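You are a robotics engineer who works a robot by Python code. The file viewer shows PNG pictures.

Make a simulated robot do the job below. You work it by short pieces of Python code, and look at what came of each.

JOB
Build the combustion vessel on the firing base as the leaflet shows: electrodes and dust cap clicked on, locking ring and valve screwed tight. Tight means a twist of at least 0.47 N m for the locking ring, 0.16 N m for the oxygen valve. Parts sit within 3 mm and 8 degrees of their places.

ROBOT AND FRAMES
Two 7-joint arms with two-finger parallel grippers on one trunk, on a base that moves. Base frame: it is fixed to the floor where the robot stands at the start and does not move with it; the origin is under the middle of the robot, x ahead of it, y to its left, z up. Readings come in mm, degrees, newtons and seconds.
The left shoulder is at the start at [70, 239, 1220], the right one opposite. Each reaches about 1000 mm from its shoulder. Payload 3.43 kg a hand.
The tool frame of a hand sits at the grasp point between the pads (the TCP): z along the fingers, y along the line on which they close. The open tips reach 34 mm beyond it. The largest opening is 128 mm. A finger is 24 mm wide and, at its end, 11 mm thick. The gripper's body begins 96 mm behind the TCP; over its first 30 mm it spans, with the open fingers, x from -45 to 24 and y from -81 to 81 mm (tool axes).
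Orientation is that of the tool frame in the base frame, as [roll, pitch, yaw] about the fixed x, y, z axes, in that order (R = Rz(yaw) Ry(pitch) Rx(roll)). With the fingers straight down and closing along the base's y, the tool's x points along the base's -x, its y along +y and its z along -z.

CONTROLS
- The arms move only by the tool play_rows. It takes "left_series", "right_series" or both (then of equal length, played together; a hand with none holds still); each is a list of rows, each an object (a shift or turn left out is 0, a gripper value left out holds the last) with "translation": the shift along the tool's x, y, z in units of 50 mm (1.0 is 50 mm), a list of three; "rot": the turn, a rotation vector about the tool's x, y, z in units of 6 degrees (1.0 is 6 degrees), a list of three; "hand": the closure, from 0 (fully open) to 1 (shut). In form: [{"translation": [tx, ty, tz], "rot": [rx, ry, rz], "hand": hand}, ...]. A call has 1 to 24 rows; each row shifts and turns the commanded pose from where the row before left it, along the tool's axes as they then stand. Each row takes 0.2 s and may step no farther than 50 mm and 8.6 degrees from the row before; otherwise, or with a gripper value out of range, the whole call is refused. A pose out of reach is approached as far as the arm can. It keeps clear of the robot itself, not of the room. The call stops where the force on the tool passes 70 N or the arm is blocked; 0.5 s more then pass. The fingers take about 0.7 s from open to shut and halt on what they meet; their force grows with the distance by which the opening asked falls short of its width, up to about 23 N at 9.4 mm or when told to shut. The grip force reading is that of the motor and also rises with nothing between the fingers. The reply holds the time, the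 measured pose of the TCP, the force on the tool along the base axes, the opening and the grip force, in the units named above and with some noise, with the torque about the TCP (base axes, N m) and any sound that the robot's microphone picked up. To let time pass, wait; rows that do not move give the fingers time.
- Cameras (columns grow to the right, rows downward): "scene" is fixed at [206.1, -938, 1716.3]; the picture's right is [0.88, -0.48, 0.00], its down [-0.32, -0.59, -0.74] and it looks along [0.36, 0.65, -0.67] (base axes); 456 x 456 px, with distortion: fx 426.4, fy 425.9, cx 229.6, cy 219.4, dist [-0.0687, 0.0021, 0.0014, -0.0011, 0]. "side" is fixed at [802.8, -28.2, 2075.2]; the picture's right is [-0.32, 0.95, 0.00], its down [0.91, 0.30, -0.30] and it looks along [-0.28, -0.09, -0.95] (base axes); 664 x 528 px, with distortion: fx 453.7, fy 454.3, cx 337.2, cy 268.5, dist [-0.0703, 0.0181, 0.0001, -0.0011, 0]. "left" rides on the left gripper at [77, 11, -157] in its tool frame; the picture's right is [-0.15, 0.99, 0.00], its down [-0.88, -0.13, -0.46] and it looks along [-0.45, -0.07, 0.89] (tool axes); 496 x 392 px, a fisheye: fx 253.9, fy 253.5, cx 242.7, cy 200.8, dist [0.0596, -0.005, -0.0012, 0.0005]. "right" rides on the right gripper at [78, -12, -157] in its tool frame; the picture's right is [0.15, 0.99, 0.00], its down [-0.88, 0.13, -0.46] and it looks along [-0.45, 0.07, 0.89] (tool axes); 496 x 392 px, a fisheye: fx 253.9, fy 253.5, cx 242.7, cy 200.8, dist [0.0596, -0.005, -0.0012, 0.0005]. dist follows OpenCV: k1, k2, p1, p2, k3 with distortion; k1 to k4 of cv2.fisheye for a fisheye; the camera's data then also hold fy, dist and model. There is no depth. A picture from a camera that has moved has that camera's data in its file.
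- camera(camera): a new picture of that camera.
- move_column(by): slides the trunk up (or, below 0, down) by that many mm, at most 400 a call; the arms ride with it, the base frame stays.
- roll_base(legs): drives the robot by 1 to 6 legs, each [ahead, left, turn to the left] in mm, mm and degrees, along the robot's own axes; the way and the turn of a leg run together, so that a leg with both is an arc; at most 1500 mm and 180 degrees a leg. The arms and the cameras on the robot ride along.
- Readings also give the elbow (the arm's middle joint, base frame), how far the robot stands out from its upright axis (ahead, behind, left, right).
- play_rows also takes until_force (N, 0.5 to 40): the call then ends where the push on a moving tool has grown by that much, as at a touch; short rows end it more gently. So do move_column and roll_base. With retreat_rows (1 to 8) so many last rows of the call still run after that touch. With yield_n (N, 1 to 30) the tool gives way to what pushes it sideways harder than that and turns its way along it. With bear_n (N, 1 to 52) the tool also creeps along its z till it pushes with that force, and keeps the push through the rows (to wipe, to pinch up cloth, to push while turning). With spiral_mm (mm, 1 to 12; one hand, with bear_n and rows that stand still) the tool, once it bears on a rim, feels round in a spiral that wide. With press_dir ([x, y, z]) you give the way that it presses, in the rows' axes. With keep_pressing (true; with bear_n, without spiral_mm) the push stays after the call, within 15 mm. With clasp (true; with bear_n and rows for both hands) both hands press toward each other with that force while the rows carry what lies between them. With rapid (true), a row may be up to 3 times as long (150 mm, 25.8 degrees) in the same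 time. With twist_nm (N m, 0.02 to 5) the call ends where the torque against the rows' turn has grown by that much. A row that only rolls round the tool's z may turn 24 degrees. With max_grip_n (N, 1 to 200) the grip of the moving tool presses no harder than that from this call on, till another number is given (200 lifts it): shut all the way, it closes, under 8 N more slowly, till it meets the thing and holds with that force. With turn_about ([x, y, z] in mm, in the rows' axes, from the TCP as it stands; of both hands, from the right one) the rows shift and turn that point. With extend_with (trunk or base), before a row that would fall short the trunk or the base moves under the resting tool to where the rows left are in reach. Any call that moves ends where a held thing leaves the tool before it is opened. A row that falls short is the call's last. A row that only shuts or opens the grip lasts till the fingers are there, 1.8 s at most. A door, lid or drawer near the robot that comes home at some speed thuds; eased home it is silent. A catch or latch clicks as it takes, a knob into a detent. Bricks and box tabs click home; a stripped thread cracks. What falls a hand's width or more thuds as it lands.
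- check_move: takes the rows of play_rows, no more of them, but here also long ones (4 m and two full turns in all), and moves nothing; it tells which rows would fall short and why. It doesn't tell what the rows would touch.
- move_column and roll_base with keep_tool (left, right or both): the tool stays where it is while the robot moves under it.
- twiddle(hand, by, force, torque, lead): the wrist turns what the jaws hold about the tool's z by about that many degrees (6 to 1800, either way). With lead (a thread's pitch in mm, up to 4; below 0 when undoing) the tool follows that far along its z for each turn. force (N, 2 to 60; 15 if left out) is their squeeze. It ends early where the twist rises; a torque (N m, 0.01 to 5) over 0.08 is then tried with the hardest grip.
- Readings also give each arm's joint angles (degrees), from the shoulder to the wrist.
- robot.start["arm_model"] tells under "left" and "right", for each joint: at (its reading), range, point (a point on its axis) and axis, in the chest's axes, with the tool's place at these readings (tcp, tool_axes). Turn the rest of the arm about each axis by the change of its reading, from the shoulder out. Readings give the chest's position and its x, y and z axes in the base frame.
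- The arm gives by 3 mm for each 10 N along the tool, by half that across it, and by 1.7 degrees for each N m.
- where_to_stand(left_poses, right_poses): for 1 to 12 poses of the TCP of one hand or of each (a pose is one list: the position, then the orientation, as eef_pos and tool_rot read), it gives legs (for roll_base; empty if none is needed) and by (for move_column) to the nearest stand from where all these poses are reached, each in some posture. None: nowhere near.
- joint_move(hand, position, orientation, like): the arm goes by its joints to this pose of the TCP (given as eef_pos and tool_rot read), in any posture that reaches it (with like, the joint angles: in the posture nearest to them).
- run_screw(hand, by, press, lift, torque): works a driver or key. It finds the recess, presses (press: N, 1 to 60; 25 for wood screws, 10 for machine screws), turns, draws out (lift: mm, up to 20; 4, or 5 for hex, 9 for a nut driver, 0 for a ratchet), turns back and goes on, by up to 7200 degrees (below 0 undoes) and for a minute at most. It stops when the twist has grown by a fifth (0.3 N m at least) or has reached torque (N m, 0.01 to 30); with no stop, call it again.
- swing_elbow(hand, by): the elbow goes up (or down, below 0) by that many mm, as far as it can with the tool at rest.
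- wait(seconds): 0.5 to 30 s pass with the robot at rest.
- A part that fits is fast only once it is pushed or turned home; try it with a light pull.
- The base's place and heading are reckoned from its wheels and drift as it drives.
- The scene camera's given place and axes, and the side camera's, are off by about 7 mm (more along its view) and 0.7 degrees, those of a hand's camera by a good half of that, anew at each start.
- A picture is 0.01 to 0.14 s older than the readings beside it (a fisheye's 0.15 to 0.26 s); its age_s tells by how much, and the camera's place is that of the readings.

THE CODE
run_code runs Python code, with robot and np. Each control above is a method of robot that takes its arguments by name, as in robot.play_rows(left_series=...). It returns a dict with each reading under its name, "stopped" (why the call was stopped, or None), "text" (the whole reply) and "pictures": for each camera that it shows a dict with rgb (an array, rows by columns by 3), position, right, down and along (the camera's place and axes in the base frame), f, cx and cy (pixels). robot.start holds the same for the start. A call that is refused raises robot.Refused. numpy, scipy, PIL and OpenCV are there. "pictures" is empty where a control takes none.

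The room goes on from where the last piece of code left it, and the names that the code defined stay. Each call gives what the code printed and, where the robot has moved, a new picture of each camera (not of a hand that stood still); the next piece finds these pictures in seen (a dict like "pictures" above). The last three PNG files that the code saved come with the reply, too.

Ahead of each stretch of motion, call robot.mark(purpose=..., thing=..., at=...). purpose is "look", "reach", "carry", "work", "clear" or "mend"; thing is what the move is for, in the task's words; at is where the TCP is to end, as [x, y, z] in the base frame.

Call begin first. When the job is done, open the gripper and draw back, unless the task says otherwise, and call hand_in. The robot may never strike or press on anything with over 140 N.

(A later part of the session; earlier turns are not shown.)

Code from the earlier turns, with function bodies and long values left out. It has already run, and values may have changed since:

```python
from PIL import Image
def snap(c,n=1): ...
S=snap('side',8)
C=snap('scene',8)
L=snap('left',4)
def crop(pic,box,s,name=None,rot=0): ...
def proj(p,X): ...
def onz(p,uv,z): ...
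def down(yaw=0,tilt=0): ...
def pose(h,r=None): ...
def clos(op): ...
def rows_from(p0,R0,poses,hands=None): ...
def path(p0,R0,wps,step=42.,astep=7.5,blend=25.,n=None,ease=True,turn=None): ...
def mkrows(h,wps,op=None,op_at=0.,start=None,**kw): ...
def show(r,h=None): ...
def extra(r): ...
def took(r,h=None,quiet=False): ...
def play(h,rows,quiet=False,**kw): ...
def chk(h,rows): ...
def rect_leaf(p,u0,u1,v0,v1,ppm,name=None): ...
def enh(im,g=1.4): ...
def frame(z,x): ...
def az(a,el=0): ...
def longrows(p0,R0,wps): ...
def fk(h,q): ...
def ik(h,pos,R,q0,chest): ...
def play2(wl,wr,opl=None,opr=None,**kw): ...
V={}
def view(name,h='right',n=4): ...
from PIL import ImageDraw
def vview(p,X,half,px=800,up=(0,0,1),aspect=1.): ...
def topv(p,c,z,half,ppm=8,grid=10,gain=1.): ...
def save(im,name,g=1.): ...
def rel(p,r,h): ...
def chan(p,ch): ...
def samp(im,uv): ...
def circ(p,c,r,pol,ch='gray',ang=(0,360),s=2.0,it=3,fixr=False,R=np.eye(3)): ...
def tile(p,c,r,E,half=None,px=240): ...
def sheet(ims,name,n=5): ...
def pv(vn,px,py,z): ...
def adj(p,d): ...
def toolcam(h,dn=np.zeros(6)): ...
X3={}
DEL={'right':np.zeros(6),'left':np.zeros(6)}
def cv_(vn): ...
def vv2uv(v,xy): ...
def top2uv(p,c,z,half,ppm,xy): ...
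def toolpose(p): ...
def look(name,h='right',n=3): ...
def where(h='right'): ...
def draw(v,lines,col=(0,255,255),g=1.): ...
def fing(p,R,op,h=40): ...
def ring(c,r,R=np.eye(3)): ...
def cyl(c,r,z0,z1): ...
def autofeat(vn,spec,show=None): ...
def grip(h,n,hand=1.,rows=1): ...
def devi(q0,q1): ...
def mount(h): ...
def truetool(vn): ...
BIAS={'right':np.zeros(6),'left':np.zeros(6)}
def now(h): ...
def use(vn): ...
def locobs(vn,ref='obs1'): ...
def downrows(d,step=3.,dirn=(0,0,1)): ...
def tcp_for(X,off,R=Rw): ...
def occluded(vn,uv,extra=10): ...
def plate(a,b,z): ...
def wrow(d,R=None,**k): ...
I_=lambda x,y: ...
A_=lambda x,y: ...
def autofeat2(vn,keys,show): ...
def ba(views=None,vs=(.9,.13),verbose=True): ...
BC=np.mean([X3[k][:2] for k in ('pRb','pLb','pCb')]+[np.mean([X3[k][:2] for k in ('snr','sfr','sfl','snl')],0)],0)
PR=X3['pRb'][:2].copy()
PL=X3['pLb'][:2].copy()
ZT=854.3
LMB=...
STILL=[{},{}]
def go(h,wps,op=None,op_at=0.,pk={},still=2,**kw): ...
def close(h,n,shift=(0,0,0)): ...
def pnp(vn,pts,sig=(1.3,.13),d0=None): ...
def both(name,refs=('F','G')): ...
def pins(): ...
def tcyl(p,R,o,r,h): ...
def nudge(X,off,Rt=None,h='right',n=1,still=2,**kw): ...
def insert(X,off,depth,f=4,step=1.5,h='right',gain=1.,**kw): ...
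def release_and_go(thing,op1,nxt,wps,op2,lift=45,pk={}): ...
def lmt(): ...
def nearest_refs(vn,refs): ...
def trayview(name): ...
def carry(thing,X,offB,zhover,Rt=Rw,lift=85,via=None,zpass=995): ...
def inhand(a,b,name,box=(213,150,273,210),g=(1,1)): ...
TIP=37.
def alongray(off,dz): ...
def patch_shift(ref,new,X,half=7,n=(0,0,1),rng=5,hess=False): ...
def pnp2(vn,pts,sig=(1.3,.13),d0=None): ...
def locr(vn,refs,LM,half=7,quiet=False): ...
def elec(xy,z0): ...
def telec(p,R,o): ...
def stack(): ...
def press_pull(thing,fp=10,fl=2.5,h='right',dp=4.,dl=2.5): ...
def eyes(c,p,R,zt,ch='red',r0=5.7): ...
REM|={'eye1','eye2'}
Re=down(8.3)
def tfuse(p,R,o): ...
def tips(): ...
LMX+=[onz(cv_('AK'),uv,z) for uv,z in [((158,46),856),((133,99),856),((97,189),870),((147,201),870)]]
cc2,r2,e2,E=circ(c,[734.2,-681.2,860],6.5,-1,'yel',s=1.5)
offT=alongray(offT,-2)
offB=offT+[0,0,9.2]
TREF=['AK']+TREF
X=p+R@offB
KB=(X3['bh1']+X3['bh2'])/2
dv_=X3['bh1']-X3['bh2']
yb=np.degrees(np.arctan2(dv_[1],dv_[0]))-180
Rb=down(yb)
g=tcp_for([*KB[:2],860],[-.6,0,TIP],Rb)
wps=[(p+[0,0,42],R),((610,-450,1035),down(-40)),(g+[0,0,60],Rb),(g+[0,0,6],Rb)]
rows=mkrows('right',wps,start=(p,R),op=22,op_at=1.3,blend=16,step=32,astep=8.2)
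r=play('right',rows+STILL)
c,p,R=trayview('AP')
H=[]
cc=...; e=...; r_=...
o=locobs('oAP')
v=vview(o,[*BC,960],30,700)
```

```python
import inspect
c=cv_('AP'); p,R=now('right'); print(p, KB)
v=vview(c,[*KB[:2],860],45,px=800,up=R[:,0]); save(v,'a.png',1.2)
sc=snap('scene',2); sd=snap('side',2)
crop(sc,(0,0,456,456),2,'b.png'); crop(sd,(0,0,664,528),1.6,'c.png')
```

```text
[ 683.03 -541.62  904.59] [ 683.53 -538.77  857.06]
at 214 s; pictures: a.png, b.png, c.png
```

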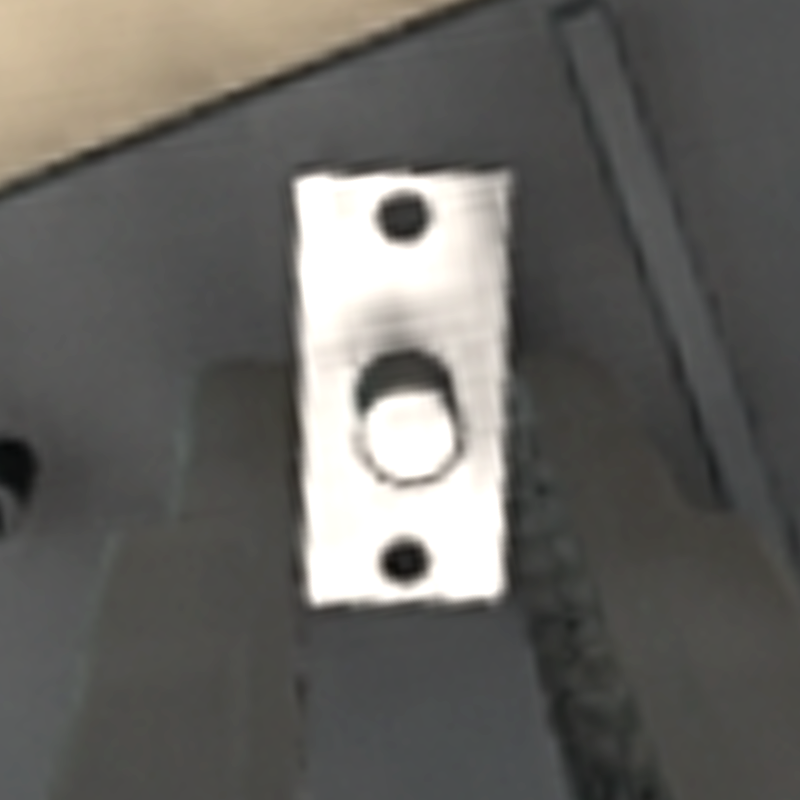

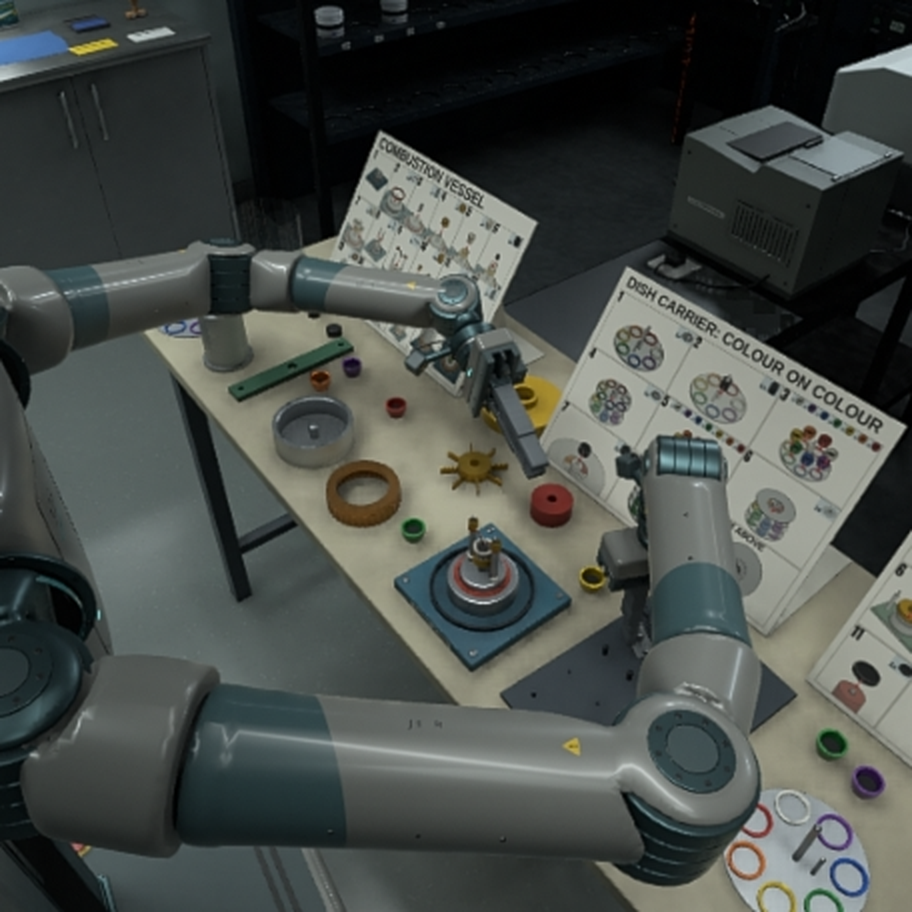

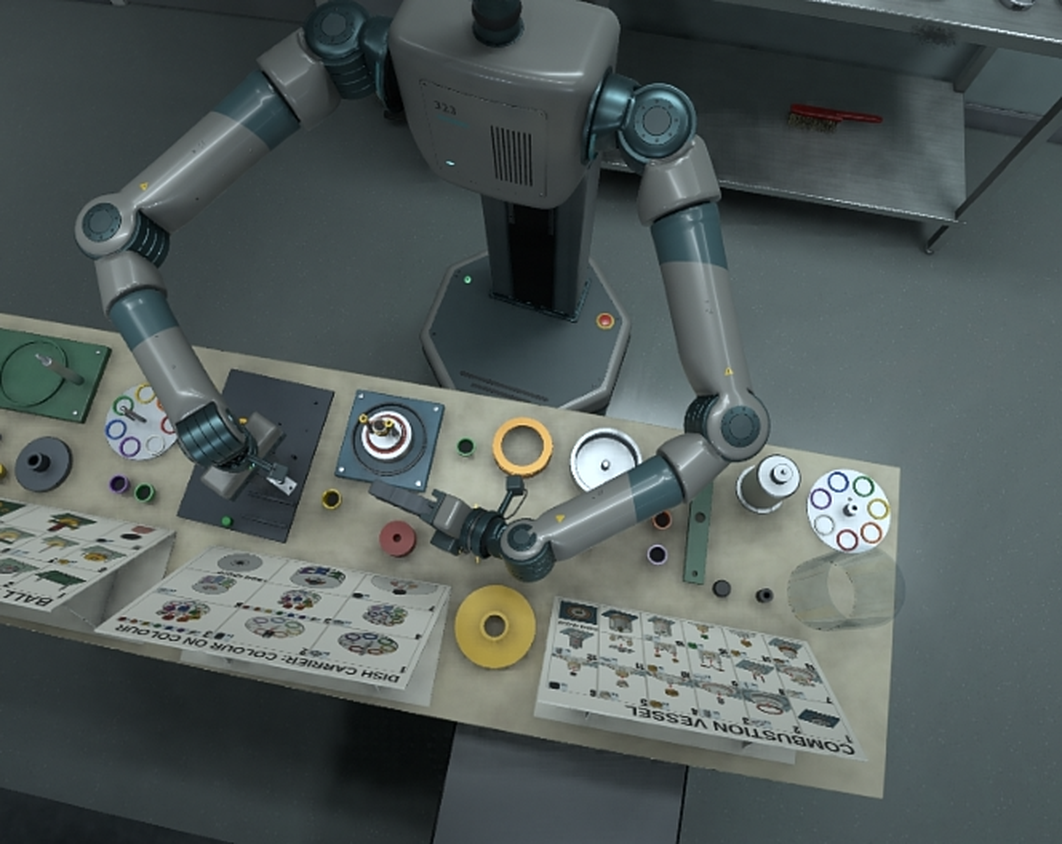

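```python
p,R=now('right')
robot.mark(purpose='reach',thing='baffle plate',at=list(p+R@np.array([2.7,.8,7.3])))
rows=[{'translation':[2.7/50,.8/50,3./50]},{'translation':[0,0,2.5/50]},{'translation':[0,0,1.8/50]},{}]
r=play('right',rows,until_force=4)
r=play('right',[{'hand':1.},{},{}],max_grip_n=12)
c,p,R=trayview('AP2')
v=vview(c,[*KB[:2],860],45,px=800,up=R[:,0]); save(v,'a.png',1.2)
```

```text
right t 215.4 pos [684.8, -538.0, 897.3] rot [-179.7, 0.3, 74.1] F [-0.4, 0.2, 0.0] T [0.0, -0.03, 0.0] op 21.8 g 0.1
  >> right joints allow a turn about the tool's z of: [190.0, -150.0]
right t 216.8 pos [684.6, -538.2, 897.1] rot [-179.6, 0.3, 74.1] F [0.4, -0.7, -0.2] T [0.03, -0.01, 0.01] op 10.9 g 10.4
  >> right joints allow a turn about the tool's z of: [190.0, -150.0]
AP2 n 10 res 0.39 1.79 dv [-0.6   0.63  0.77 -0.11  0.11  0.16]
right TCP by camera [ 684.62 -538.71  896.52] tilt/yaw [  -0.6    -0.28 -105.83] reading-cam [-0.02  0.51  0.58]
at 217 s; pictures: scene, right, side, a.png
```

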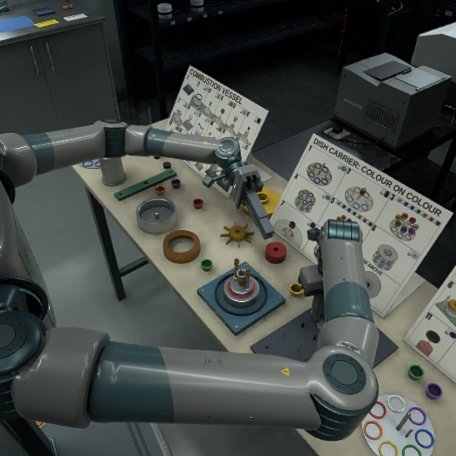

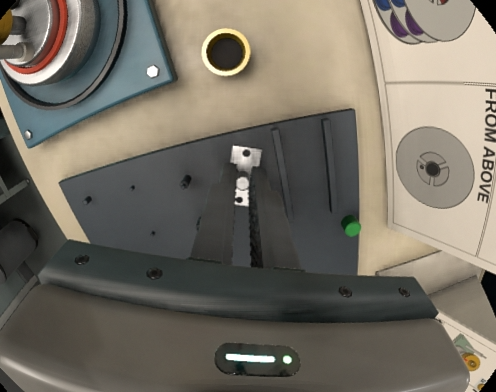

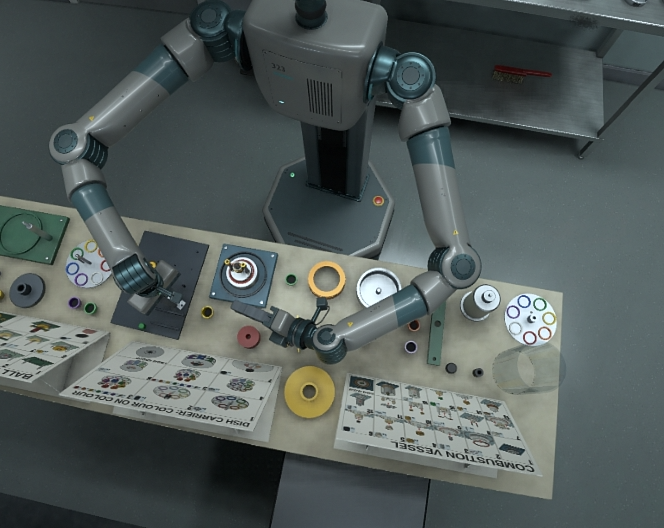

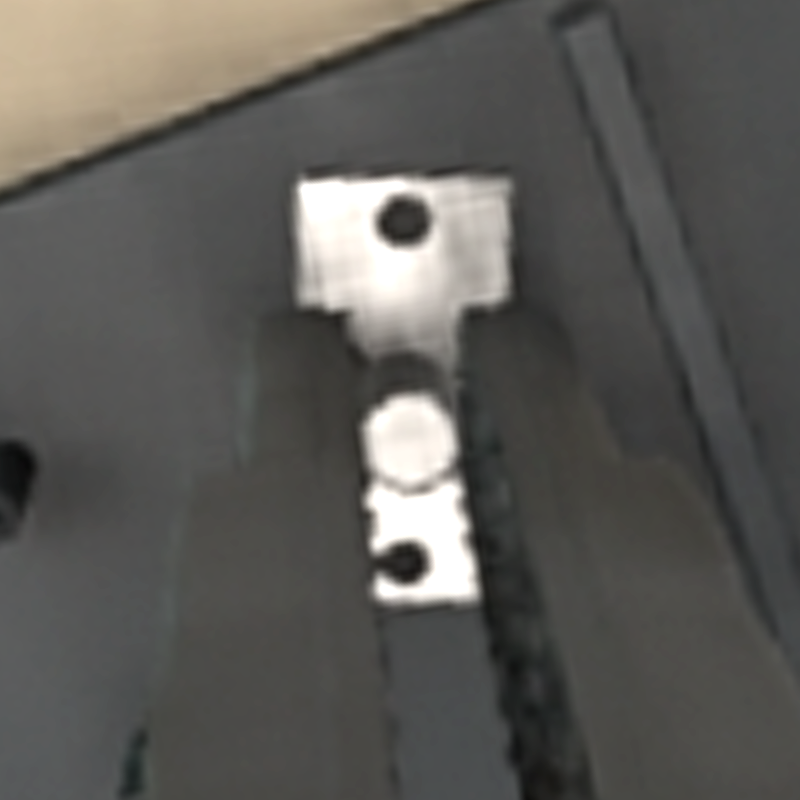

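```python
hs=[]
for k,ang in (('bh1',(0,360)),('bh2',(0,360))):
    X=np.array([*X3[k][:2],857.3])
    cc,rr,e,E=circ(c,X,2.9,1,'gray',ang,1.5); print(k,cc,rr,e,R.T@(cc-p)); hs.append(R.T@(cc-p))
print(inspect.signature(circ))
offT=(hs[0]+hs[1])/2; d=hs[0]-hs[1]; print(offT,np.degrees(np.arctan2(d[1],d[0])),np.linalg.norm(d))
print(PR,PL,BC,np.linalg.norm(np.array(PR)-PL))
```

```text
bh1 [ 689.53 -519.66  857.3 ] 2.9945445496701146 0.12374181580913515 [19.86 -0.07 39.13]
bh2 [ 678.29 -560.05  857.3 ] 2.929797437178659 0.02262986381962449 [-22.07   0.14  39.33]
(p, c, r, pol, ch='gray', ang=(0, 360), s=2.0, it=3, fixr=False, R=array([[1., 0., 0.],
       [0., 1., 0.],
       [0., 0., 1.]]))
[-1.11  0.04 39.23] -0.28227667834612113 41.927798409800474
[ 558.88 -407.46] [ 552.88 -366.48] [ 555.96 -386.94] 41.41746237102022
at 217 s; pictures: none, as the robot has not moved
```

```python
offB=alongray(offT,-2); offB[1]=0; print(offB)
Rt=down(-81.7)
r=carry('baffle plate',[BC[0],BC[1],975],offB,990,Rt=Rt,lift=110,zpass=1055)
c,o,p,R=both('AQ',('O','X','M','F'))
X=p+R@offB; print('baffle top centre',X)
v=vview(c,X,40,px=700,up=R[:,0]); 
h1=p+R@(offB+[20.95,0,0]); h2=p+R@(offB-[20.95,0,0])
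draw(v,[ring(h1,2.95),ring(h2,2.95)]); a=draw(v,tips(),(255,0,0))
v=vview(o,[*BC,978],40,px=700); draw(v,[ring(h1,2.95),ring(h2,2.95)],g=1.3); b=draw(v,tips(),(255,0,0))
sheet([a,b],'a.png')
```

```text
[-0.31  0.   37.23]
right t 219.7 pos [556.6, -384.0, 1026.3] rot [179.5, -0.1, 98.0] F [-0.1, -0.6, -0.3] T [-0.02, 0.03, 0.01] op 10.9 g 11.1
  >> right joints allow a turn about the tool's z of: [180.0, -150.0]
AQ n 17 res 0.07 0.19 dv [-1.17  1.24 -0.78  0.09  0.14 -0.16]
right TCP by camera [ 556.51 -384.94 1027.51] tilt/yaw [  0.26   0.04 -82.09] reading-cam [ 0.09  0.94 -1.21]
oAQ n 14 res 0.14 2.52 dv [ 1.54  1.33  1.03 -0.01 -0.   -0.01] pos [ 603.55 -147.93 1029.34]
baffle top centre [ 556.71 -385.2   990.27]
at 220 s; pictures: scene, right, side, a.png
```

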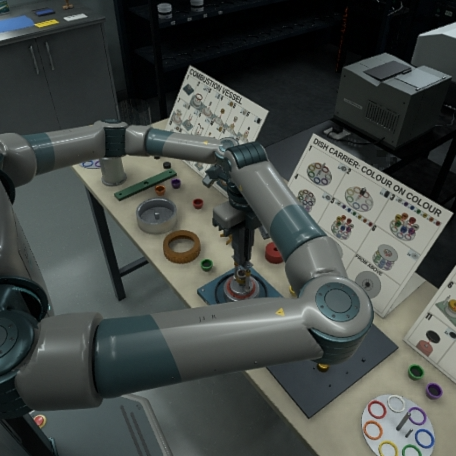

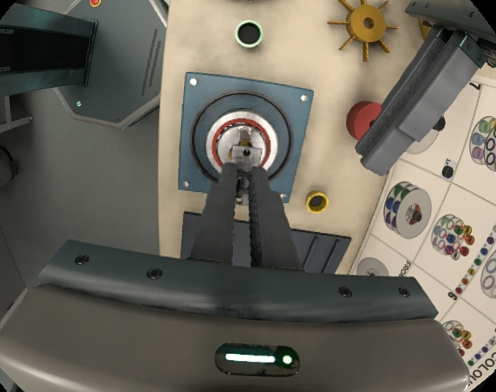

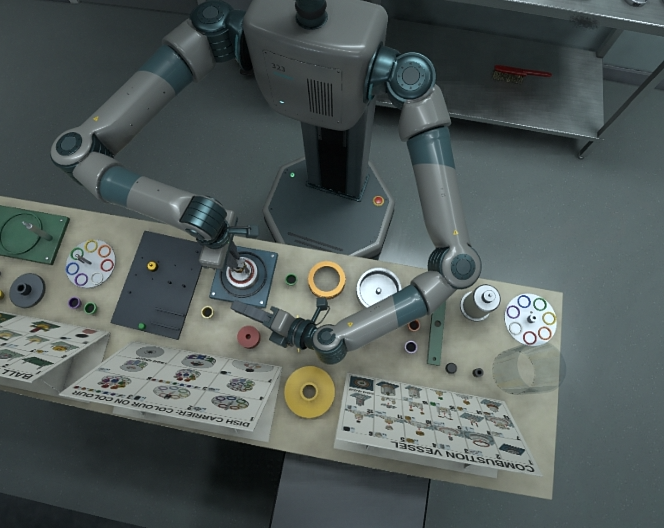

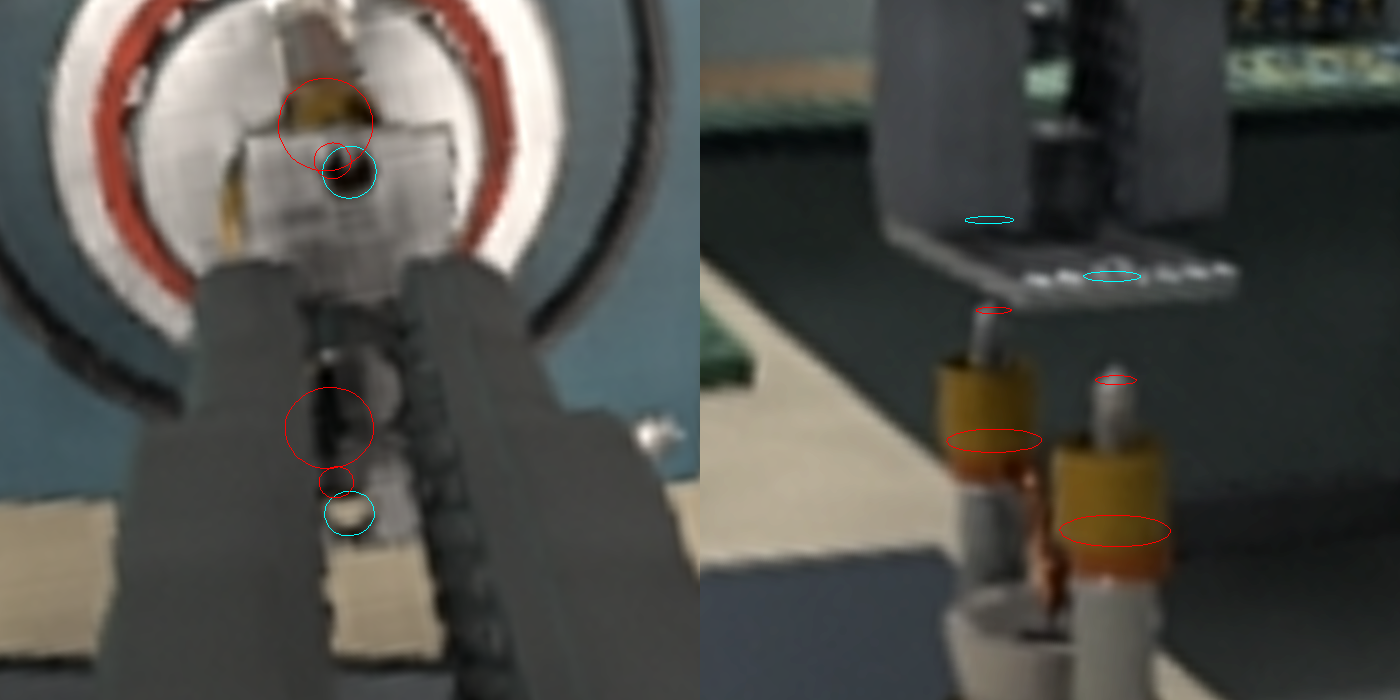

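```python
Rt=down(-81.3); TG=np.array([556.3,-386.95])
r=nudge([*TG,986],offB,Rt,n=1,still=3)
c,o,p,R=both('AQ2',('O','X','M','F'))
def bview(c,o,p,R):
    X=p+R@offB; print('baffle top centre',X)
    v=vview(c,X,40,px=700,up=R[:,0]); 
    h1=p+R@(offB+[20.95,0,0]); h2=p+R@(offB-[20.95,0,0])
    draw(v,[ring(h1,2.95),ring(h2,2.95)]); a=draw(v,tips(),(255,0,0))
    v=vview(o,[*BC,978],30,px=700); 
    pl=[[p+R@(offB+[sx*26.3,sy*12,0]) for sx,sy in ((1,1),(1,-1),(-1,-1),(-1,1),(1,1))]]
    draw(v,[ring(h1,2.95),ring(h2,2.95)]+pl,g=1.6); b=draw(v,tips(),(255,0,0))
    sheet([a,b],'a.png')
bview(c,o,p,R)
```

```text
right t 220.6 pos [556.9, -385.8, 1022.9] rot [180.0, 0.4, 98.9] F [0.1, -0.5, 0.4] T [0.0, 0.0, -0.01] op 10.9 g 11.2
  >> right joints allow a turn about the tool's z of: [180.0, -150.0]
AQ2 n 16 res 0.06 0.21 dv [ 0.   -0.63  1.66 -0.03 -0.01 -0.08]
right TCP by camera [ 556.47 -385.6  1021.04] tilt/yaw [ -0.06  -0.33 -81.11] reading-cam [ 0.43 -0.2   1.86]
oAQ2 n 14 res 0.2 2.44 dv [ 1.75  1.33  1.16  0.    0.02 -0.01] pos [ 603.53 -147.79 1029.11]
baffle top centre [ 556.51 -386.13  983.81]
at 221 s; pictures: scene, right, side, a.png
```

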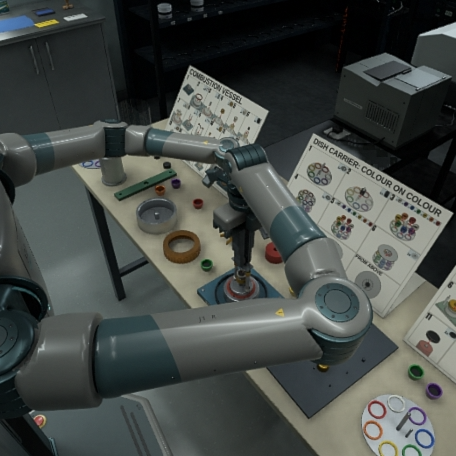

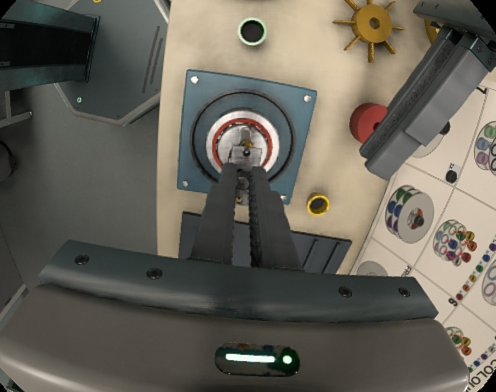

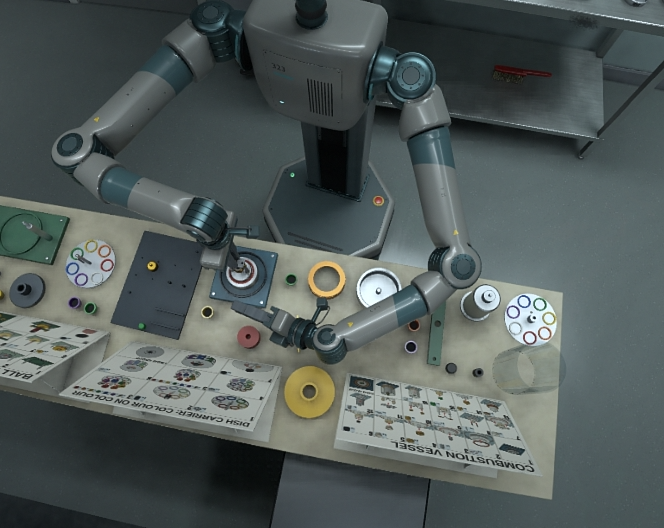

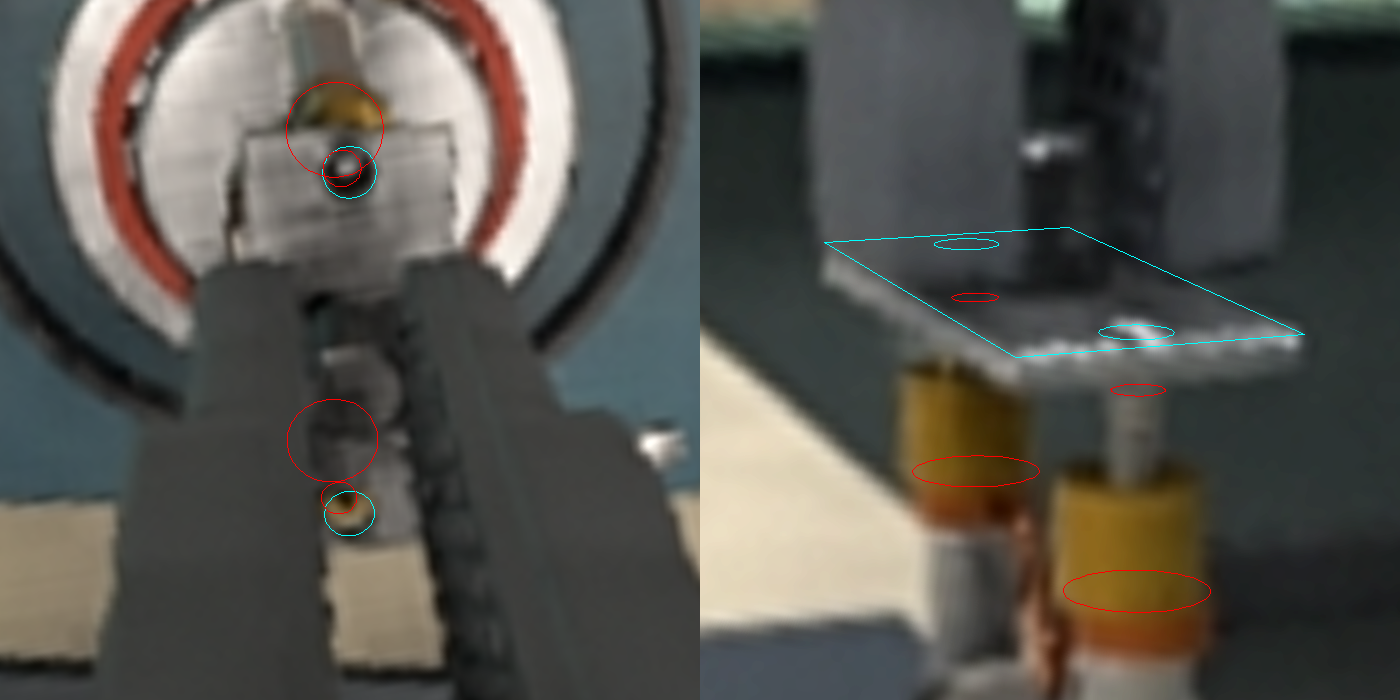

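```python
r=insert([556.35,-386.7,0],offB,11,f=3.5,step=1.2)
c,o,p,R=both('AQ3',('O','X','M','F')); bview(c,o,p,R); print(r['right_mean force'])
```

```text
right t 223.5 pos [557.1, -386.4, 1012.9] rot [180.0, 0.4, 98.9] F [0.0, 0.3, 0.8] T [-0.01, -0.03, -0.02] op 10.9 g 11.1
STOPPED stopped in row 11 (right hand): the force on the tool changed by as much as was asked; the commanded pose now lies on the row's line, as far along as the tool got
  >> right joints allow a turn about the tool's z of: [180.0, -150.0] | stopped in row 11 (right hand): the force on the tool changed by as much as was asked; the commanded pose now lies on the row's line, as far along as the tool got
right t 224.1 pos [556.6, -386.3, 1012.9] rot [180.0, 0.4, 98.9] F [0.3, -1.0, 0.0] T [-0.02, -0.02, -0.01] op 10.9 g 10.5
AQ3 n 16 res 0.08 0.19 dv [ 0.11  0.49  1.13  0.02 -0.07 -0.03]
right TCP by camera [ 555.59 -386.68 1012.37] tilt/yaw [  0.05  -0.28 -81.09] reading-cam [1.01 0.38 0.53]
oAQ3 n 14 res 0.1 1.81 dv [ 1.58  1.25  1.08  0.    0.02 -0.01] pos [ 603.4  -147.89 1029.36]
baffle top centre [ 555.7  -387.16  975.14]
[0.12, 0.16, -0.69]
at 224 s; pictures: scene, right, side, a.png
```

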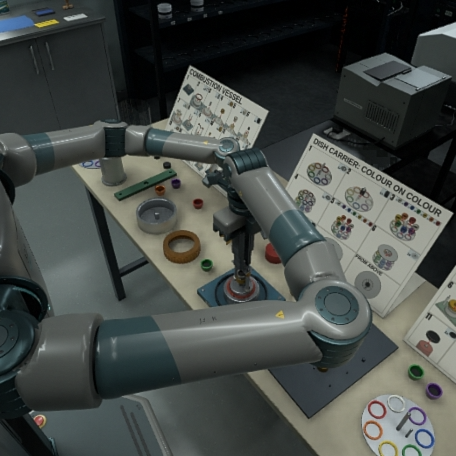

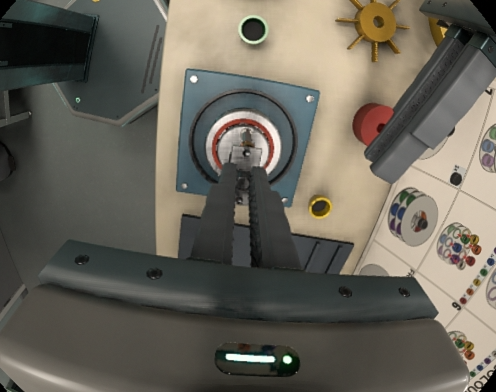

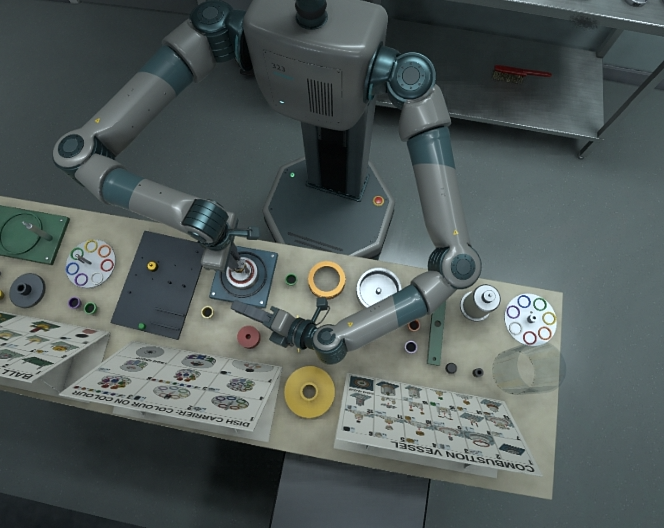

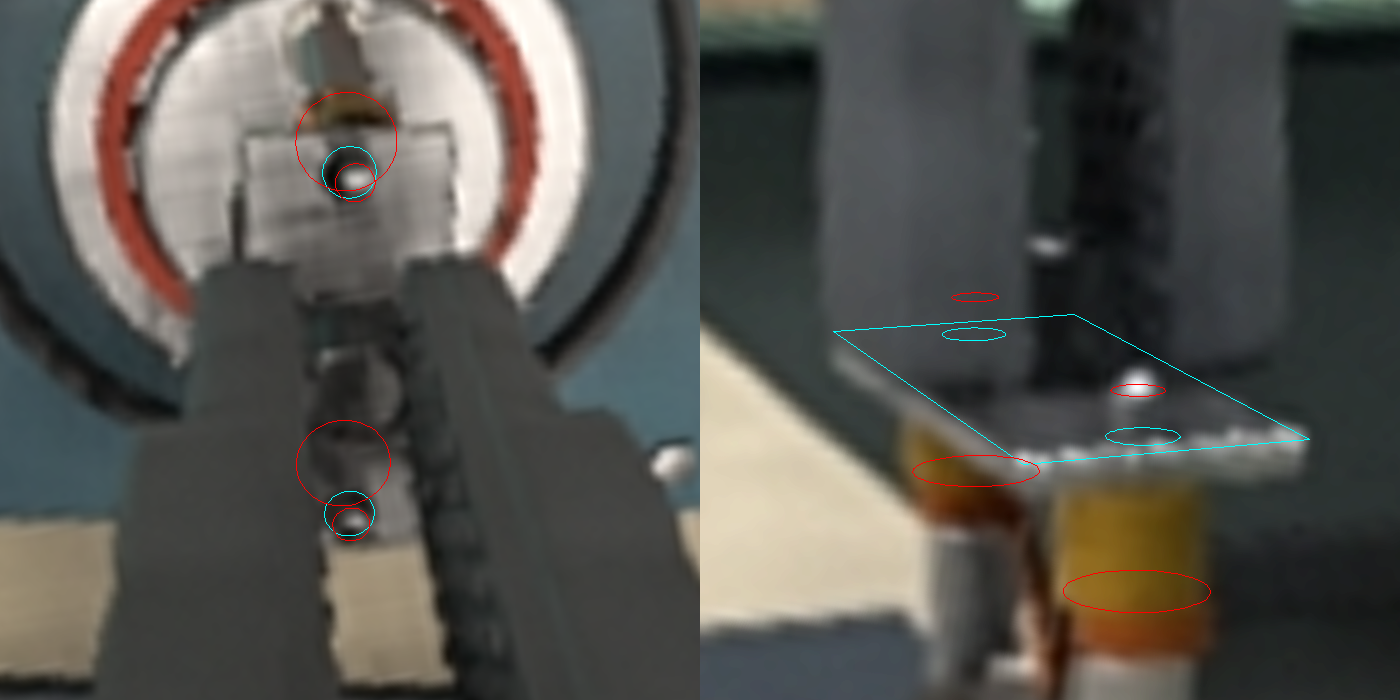

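```python
sd=snap('side',4); sc=snap('scene',4)
print(type(S),type(C),type(L))
ims=[]
for X,h in (((425,250,910),110),((552,380,930),130),((490,-168,865),70)):
    ims.append(Image.fromarray(enh(vview(sd,X,h,px=500,up=(0,0,1))['rgb'],1.1)))
for X,h in (((425,250,910),110),((552,380,930),130),((490,-168,865),70)):
    ims.append(Image.fromarray(enh(vview(C,X,h,px=500,up=(0,0,1))['rgb'],1.3)))
sheet(ims,'a.png',3)
crop(L,(0,0,496,392),2,'b.png')
print(L['position'],L['along'])
```

```text
<class 'dict'> <class 'dict'> <class 'dict'>
[ 441.9  -49.5 1340.9] [ 0.45 -0.07 -0.89]
at 224 s; pictures: a.png, b.png
```

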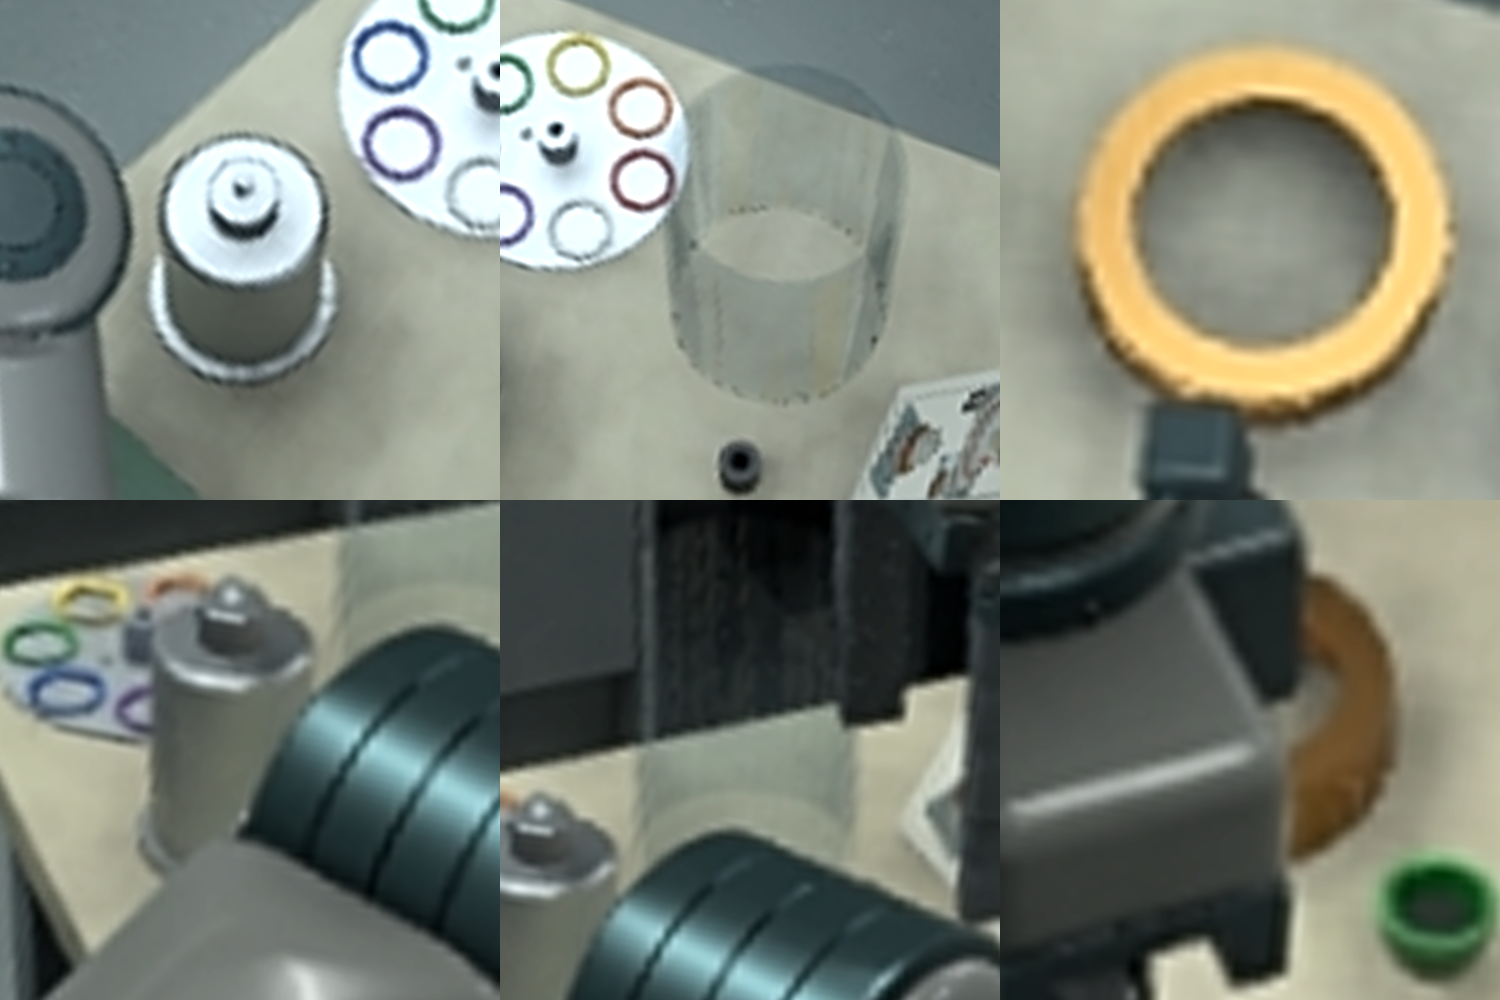

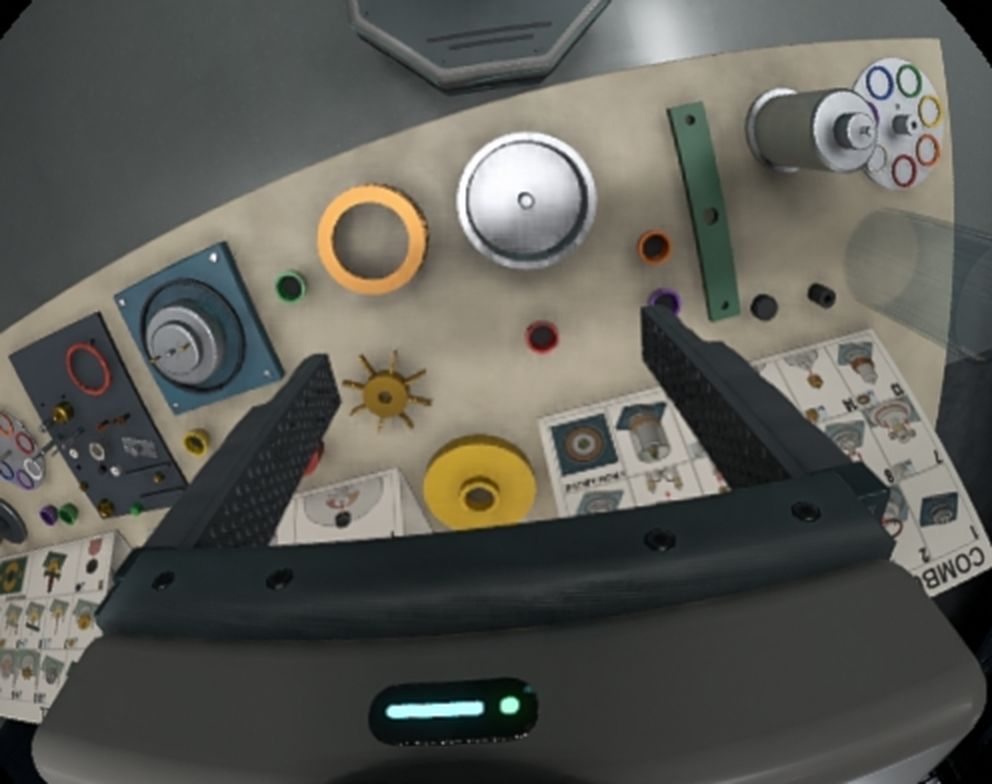

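```python
Lc=dict(L); Lc['hand']='left'; Lc=adj(Lc,DEL['left'])
Rc=dict(robot.start['pictures']['right']); Rc=adj(Rc,DEL['right'])
print(Rc['position'],Rc['along'])
print({k:np.round(v,1) for k,v in X3.items()})
print(np.round(np.array(LMB),1))
ims=[]
v=vview(Lc,(425,250,910),110,px=700); ims.append(draw(v,cyl((425,250),42,850,856)+cyl((425,250),35,856,965),g=1.1))
v=vview(Lc,(556,-387,880),130,px=700); ims.append(draw(v,cyl(BC,43,863.5,892)+[ring([*BC,868],65),ring([*BC,903.9],29)],g=1.1))
sheet(ims,'a.png')
```

```text
[ 258.63 -512.47 1304.69] [ 0.45  0.07 -0.89]
{'oring': array([ 564.7, -560.1,  863. ]), 'ins1': array([ 712.5, -598.3,  862.2]), 'ins2': array([ 677. , -662.3,  862.2]), 'bh1': array([ 689.3, -518.6,  857.1]), 'bh2': array([ 677.8, -558.9,  857.1]), 'eye1': array([ 637.2, -534.3,  872.6]), 'cap': array([ 777.8, -597.1,  866.9]), 'snr': array([ 498.3, -463.6,  866.3]), 'valve': array([ 613.8, -641. ,  871.3]), 'post': array([ 627.6, -687.7,  872.3]), 'ycup': array([ 685.4, -441.1,  867. ]), 'sfr': array([ 633.1, -444.3,  866.3]), 'tnl': array([ 502. , -517.9,  854.5]), 'tnr': array([ 520. , -715.9,  854.4]), 'e1tip': array([ 646.3, -629.6,  921.4]), 'pRt': array([ 558.9, -407.4,  918.6]), 'pRb': array([ 558.9, -407.5,  903.9]), 'pCt': array([ 555.9, -386.9,  914.3]), 'pCb': array([ 555.9, -387. ,  903.9]), 'pLt': array([ 552.9, -366.5,  918.7]), 'pLb': array([ 552.9, -366.5,  904. ]), 'sfl': array([ 614. , -310.1,  866.2]), 'snl': array([ 479.3, -329.5,  866.4]), 'gcup': array([ 526.9, -257.7,  869.5]), 'cruc': array([ 674. , -602.7,  871.1]), 'pellet': array([ 709.1, -624.7,  863.2]), 'sl2': array([ 734.3, -682.3,  863.2]), 'eye2': array([ 641.1, -576.1,  872.6]), 'holder': array([ 774.2, -659.9,  863.9]), 'e1sh': array([ 646.3, -629.6,  900. ]), 'e2sh':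 array([ 650.9, -679.4,  900. ]), 'e2tip': array([ 650.9, -679.3,  921.4]), 'sl1': array([ 731. , -527.3,  863.4])}
[[ 479.3 -329.5  866.4]
 [ 614.  -310.1  866.2]
 [ 498.3 -463.6  866.3]
 [ 633.1 -444.3  866.3]
 [ 489.7 -475.2  863.5]
 [ 467.7 -320.7  863.5]
 [ 644.2 -453.2  863.5]
 [ 622.2 -298.7  863.5]
 [ 526.9 -272.7  869.5]
 [ 541.9 -257.7  869.5]
 [ 511.9 -257.7  869.5]
 [ 620.3 -377.8  868. ]
 [ 607.1 -346.8  868. ]
 [ 580.2 -326.6  868. ]
 [ 546.8 -322.6  868. ]
 [ 515.9 -335.8  868. ]
 [ 495.7 -362.7  868. ]
 [ 491.6 -396.1  868. ]
 [ 504.8 -427.   868. ]
 [ 616.3 -411.2  868. ]]
at 224 s; pictures: a.png
```

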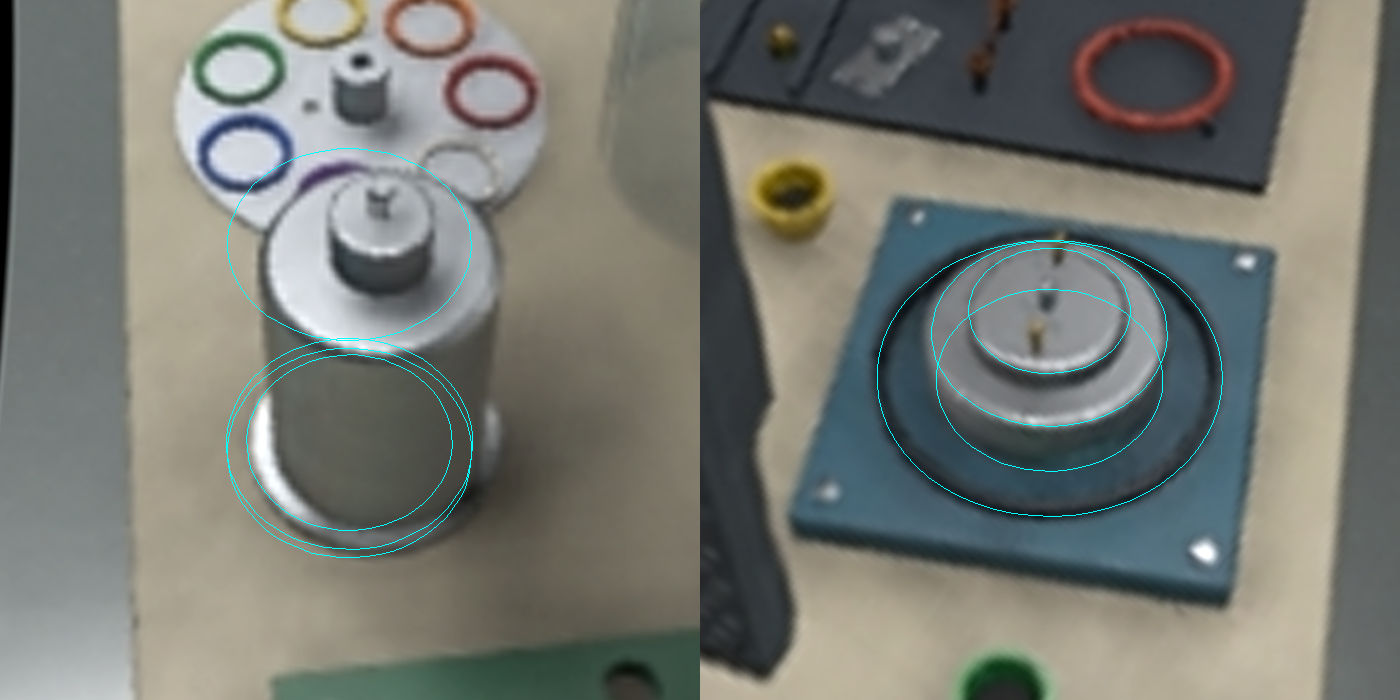

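```python
ims=[]
for vn in ('AC','AE','AH','AM','AO','A','B','C'):
    if vn not in V: continue
    cc=cv_(vn); q=proj(cc,[495,-168,865])[0]; print(vn,cc['position'],q)
    if 0<q[0]<496 and 0<q[1]<392:
        v=vview(cc,(495,-168,865),70,px=500); ims.append(draw(v,cyl((495,-168),49,849,877)+[ring([495,-168,877],35)],g=1.1))
v=vview(Lc,(495,-168,865),70,px=500); ims.append(draw(v,cyl((495,-168),49,849,877)+[ring([495,-168,877],35)],g=1.1))
sheet(ims,'a.png',3)
```

```text
AC [ 481.03 -408.11 1174.71] [403.36 151.65]
AE [ 480.56 -408.93 1141.14] [416.6  160.12]
AH [ 492.36 -427.28 1180.32] [415.01 148.68]
AM [ 476.52 -390.84 1177.15] [391.77 149.75]
AO [ 479.48 -388.92 1154.16] [400.02 151.95]
A [ 553.02 -618.97 1183.75] [513.66  52.53]
B [ 539.5  -486.23 1119.74] [ 286.73 -178.02]
C [ 543.53 -489.58 1047.33] [ 292.36 -226.26]
at 224 s; pictures: a.png
```

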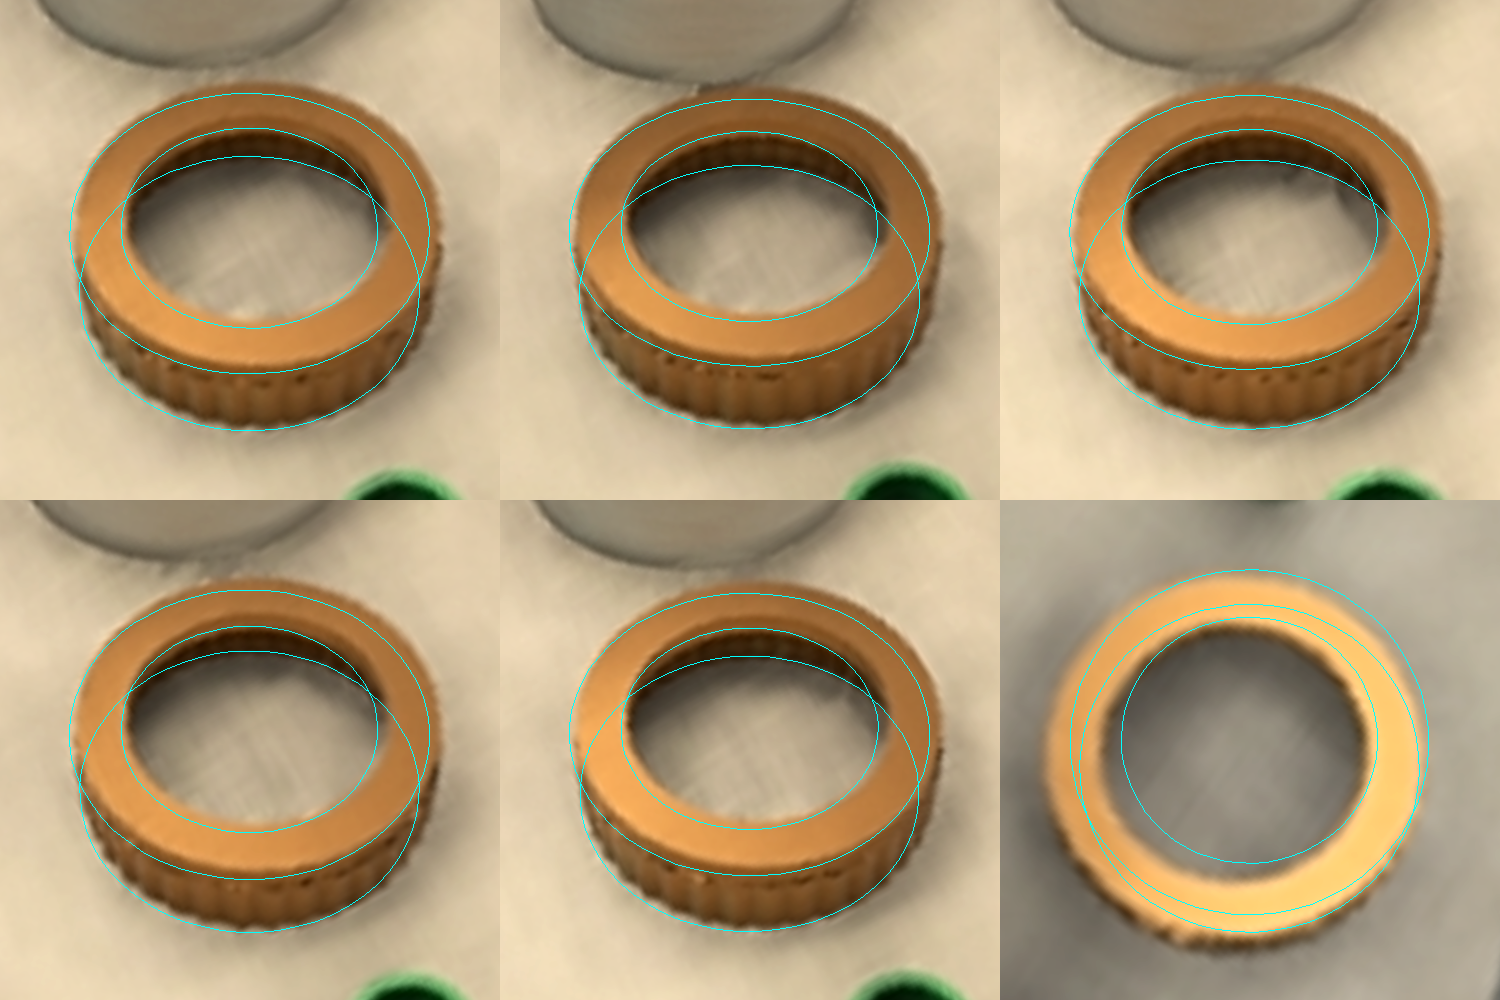

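```python
# tie points: look at zoomed crops around guessed positions in L, side(start), scene(now)
G={'snl':X3['snl'],'sfl':X3['sfl'],'snr':X3['snr'],'sfr':X3['sfr'],'gcup':X3['gcup'],'ycup':X3['ycup']}
for k,uv,z in (('rcup',(271,168.5),869.5),('ocup',(327,123),869.5),('pcup',(332,150),869.5),('bar1',(345,60),858),('bar3',(362.5,152),858),('blk1',(382,153),862),('blk2',(412,148),868),('dpost',(456,62.5),875),('bowl',(263,100),868),('gear',(192.5,199),862),('ydisc',(240,248),875),('stud',(433,65.5),985)):
    G[k]=onz(Lc,uv,z)
print({k:np.round(v,1) for k,v in G.items()})
def tiles(cam,name,half=14,px=200,keys=None):
    ims=[]
    for k in keys or G:
        q=proj(cam,G[k])[0]; u,w=np.round(q).astype(int)
        im=crop(cam,(u-10,w-10,u+10,w+10),10); d=ImageDraw.Draw(im); d.text((2,2),'%s %d %d'%(k,u-10,w-10),fill=(255,0,255)); 
        x,y=(q-[u-10,w-10]+.5)*10; d.line((x-4,y,x+4,y),fill=(0,255,255)); d.line((x,y-4,x,y+4),fill=(0,255,255)); ims.append(im)
    sheet(ims,name,6)
tiles(Lc,'a.png'); tiles(S,'b.png'); tiles(sc,'c.png')
```

```text
{'snl': array([ 479.3, -329.5,  866.4]), 'sfl': array([ 614. , -310.1,  866.2]), 'snr': array([ 498.3, -463.6,  866.3]), 'sfr': array([ 633.1, -444.3,  866.3]), 'gcup': array([ 526.9, -257.7,  869.5]), 'ycup': array([ 685.4, -441.1,  867. ]), 'rcup': array([618.7, -16.3, 869.5]), 'ocup': array([540.4, 100.8, 869.5]), 'pcup': array([595.6, 109.3, 869.5]), 'bar1': array([423.6, 148.3, 858. ]), 'bar3': array([610.8, 181.5, 858. ]), 'blk1': array([616. , 226.5, 862. ]), 'blk2': array([608.9, 299.9, 868. ]), 'dpost': array([421.9, 407.7, 875. ]), 'bowl': array([484.3, -15.9, 868. ]), 'gear': array([ 665.4, -188.4,  862. ]), 'ydisc': array([ 799.6, -105.9,  875. ]), 'stud': array([434.2, 249.4, 985. ])}
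at 224 s; pictures: a.png, b.png, c.png
```

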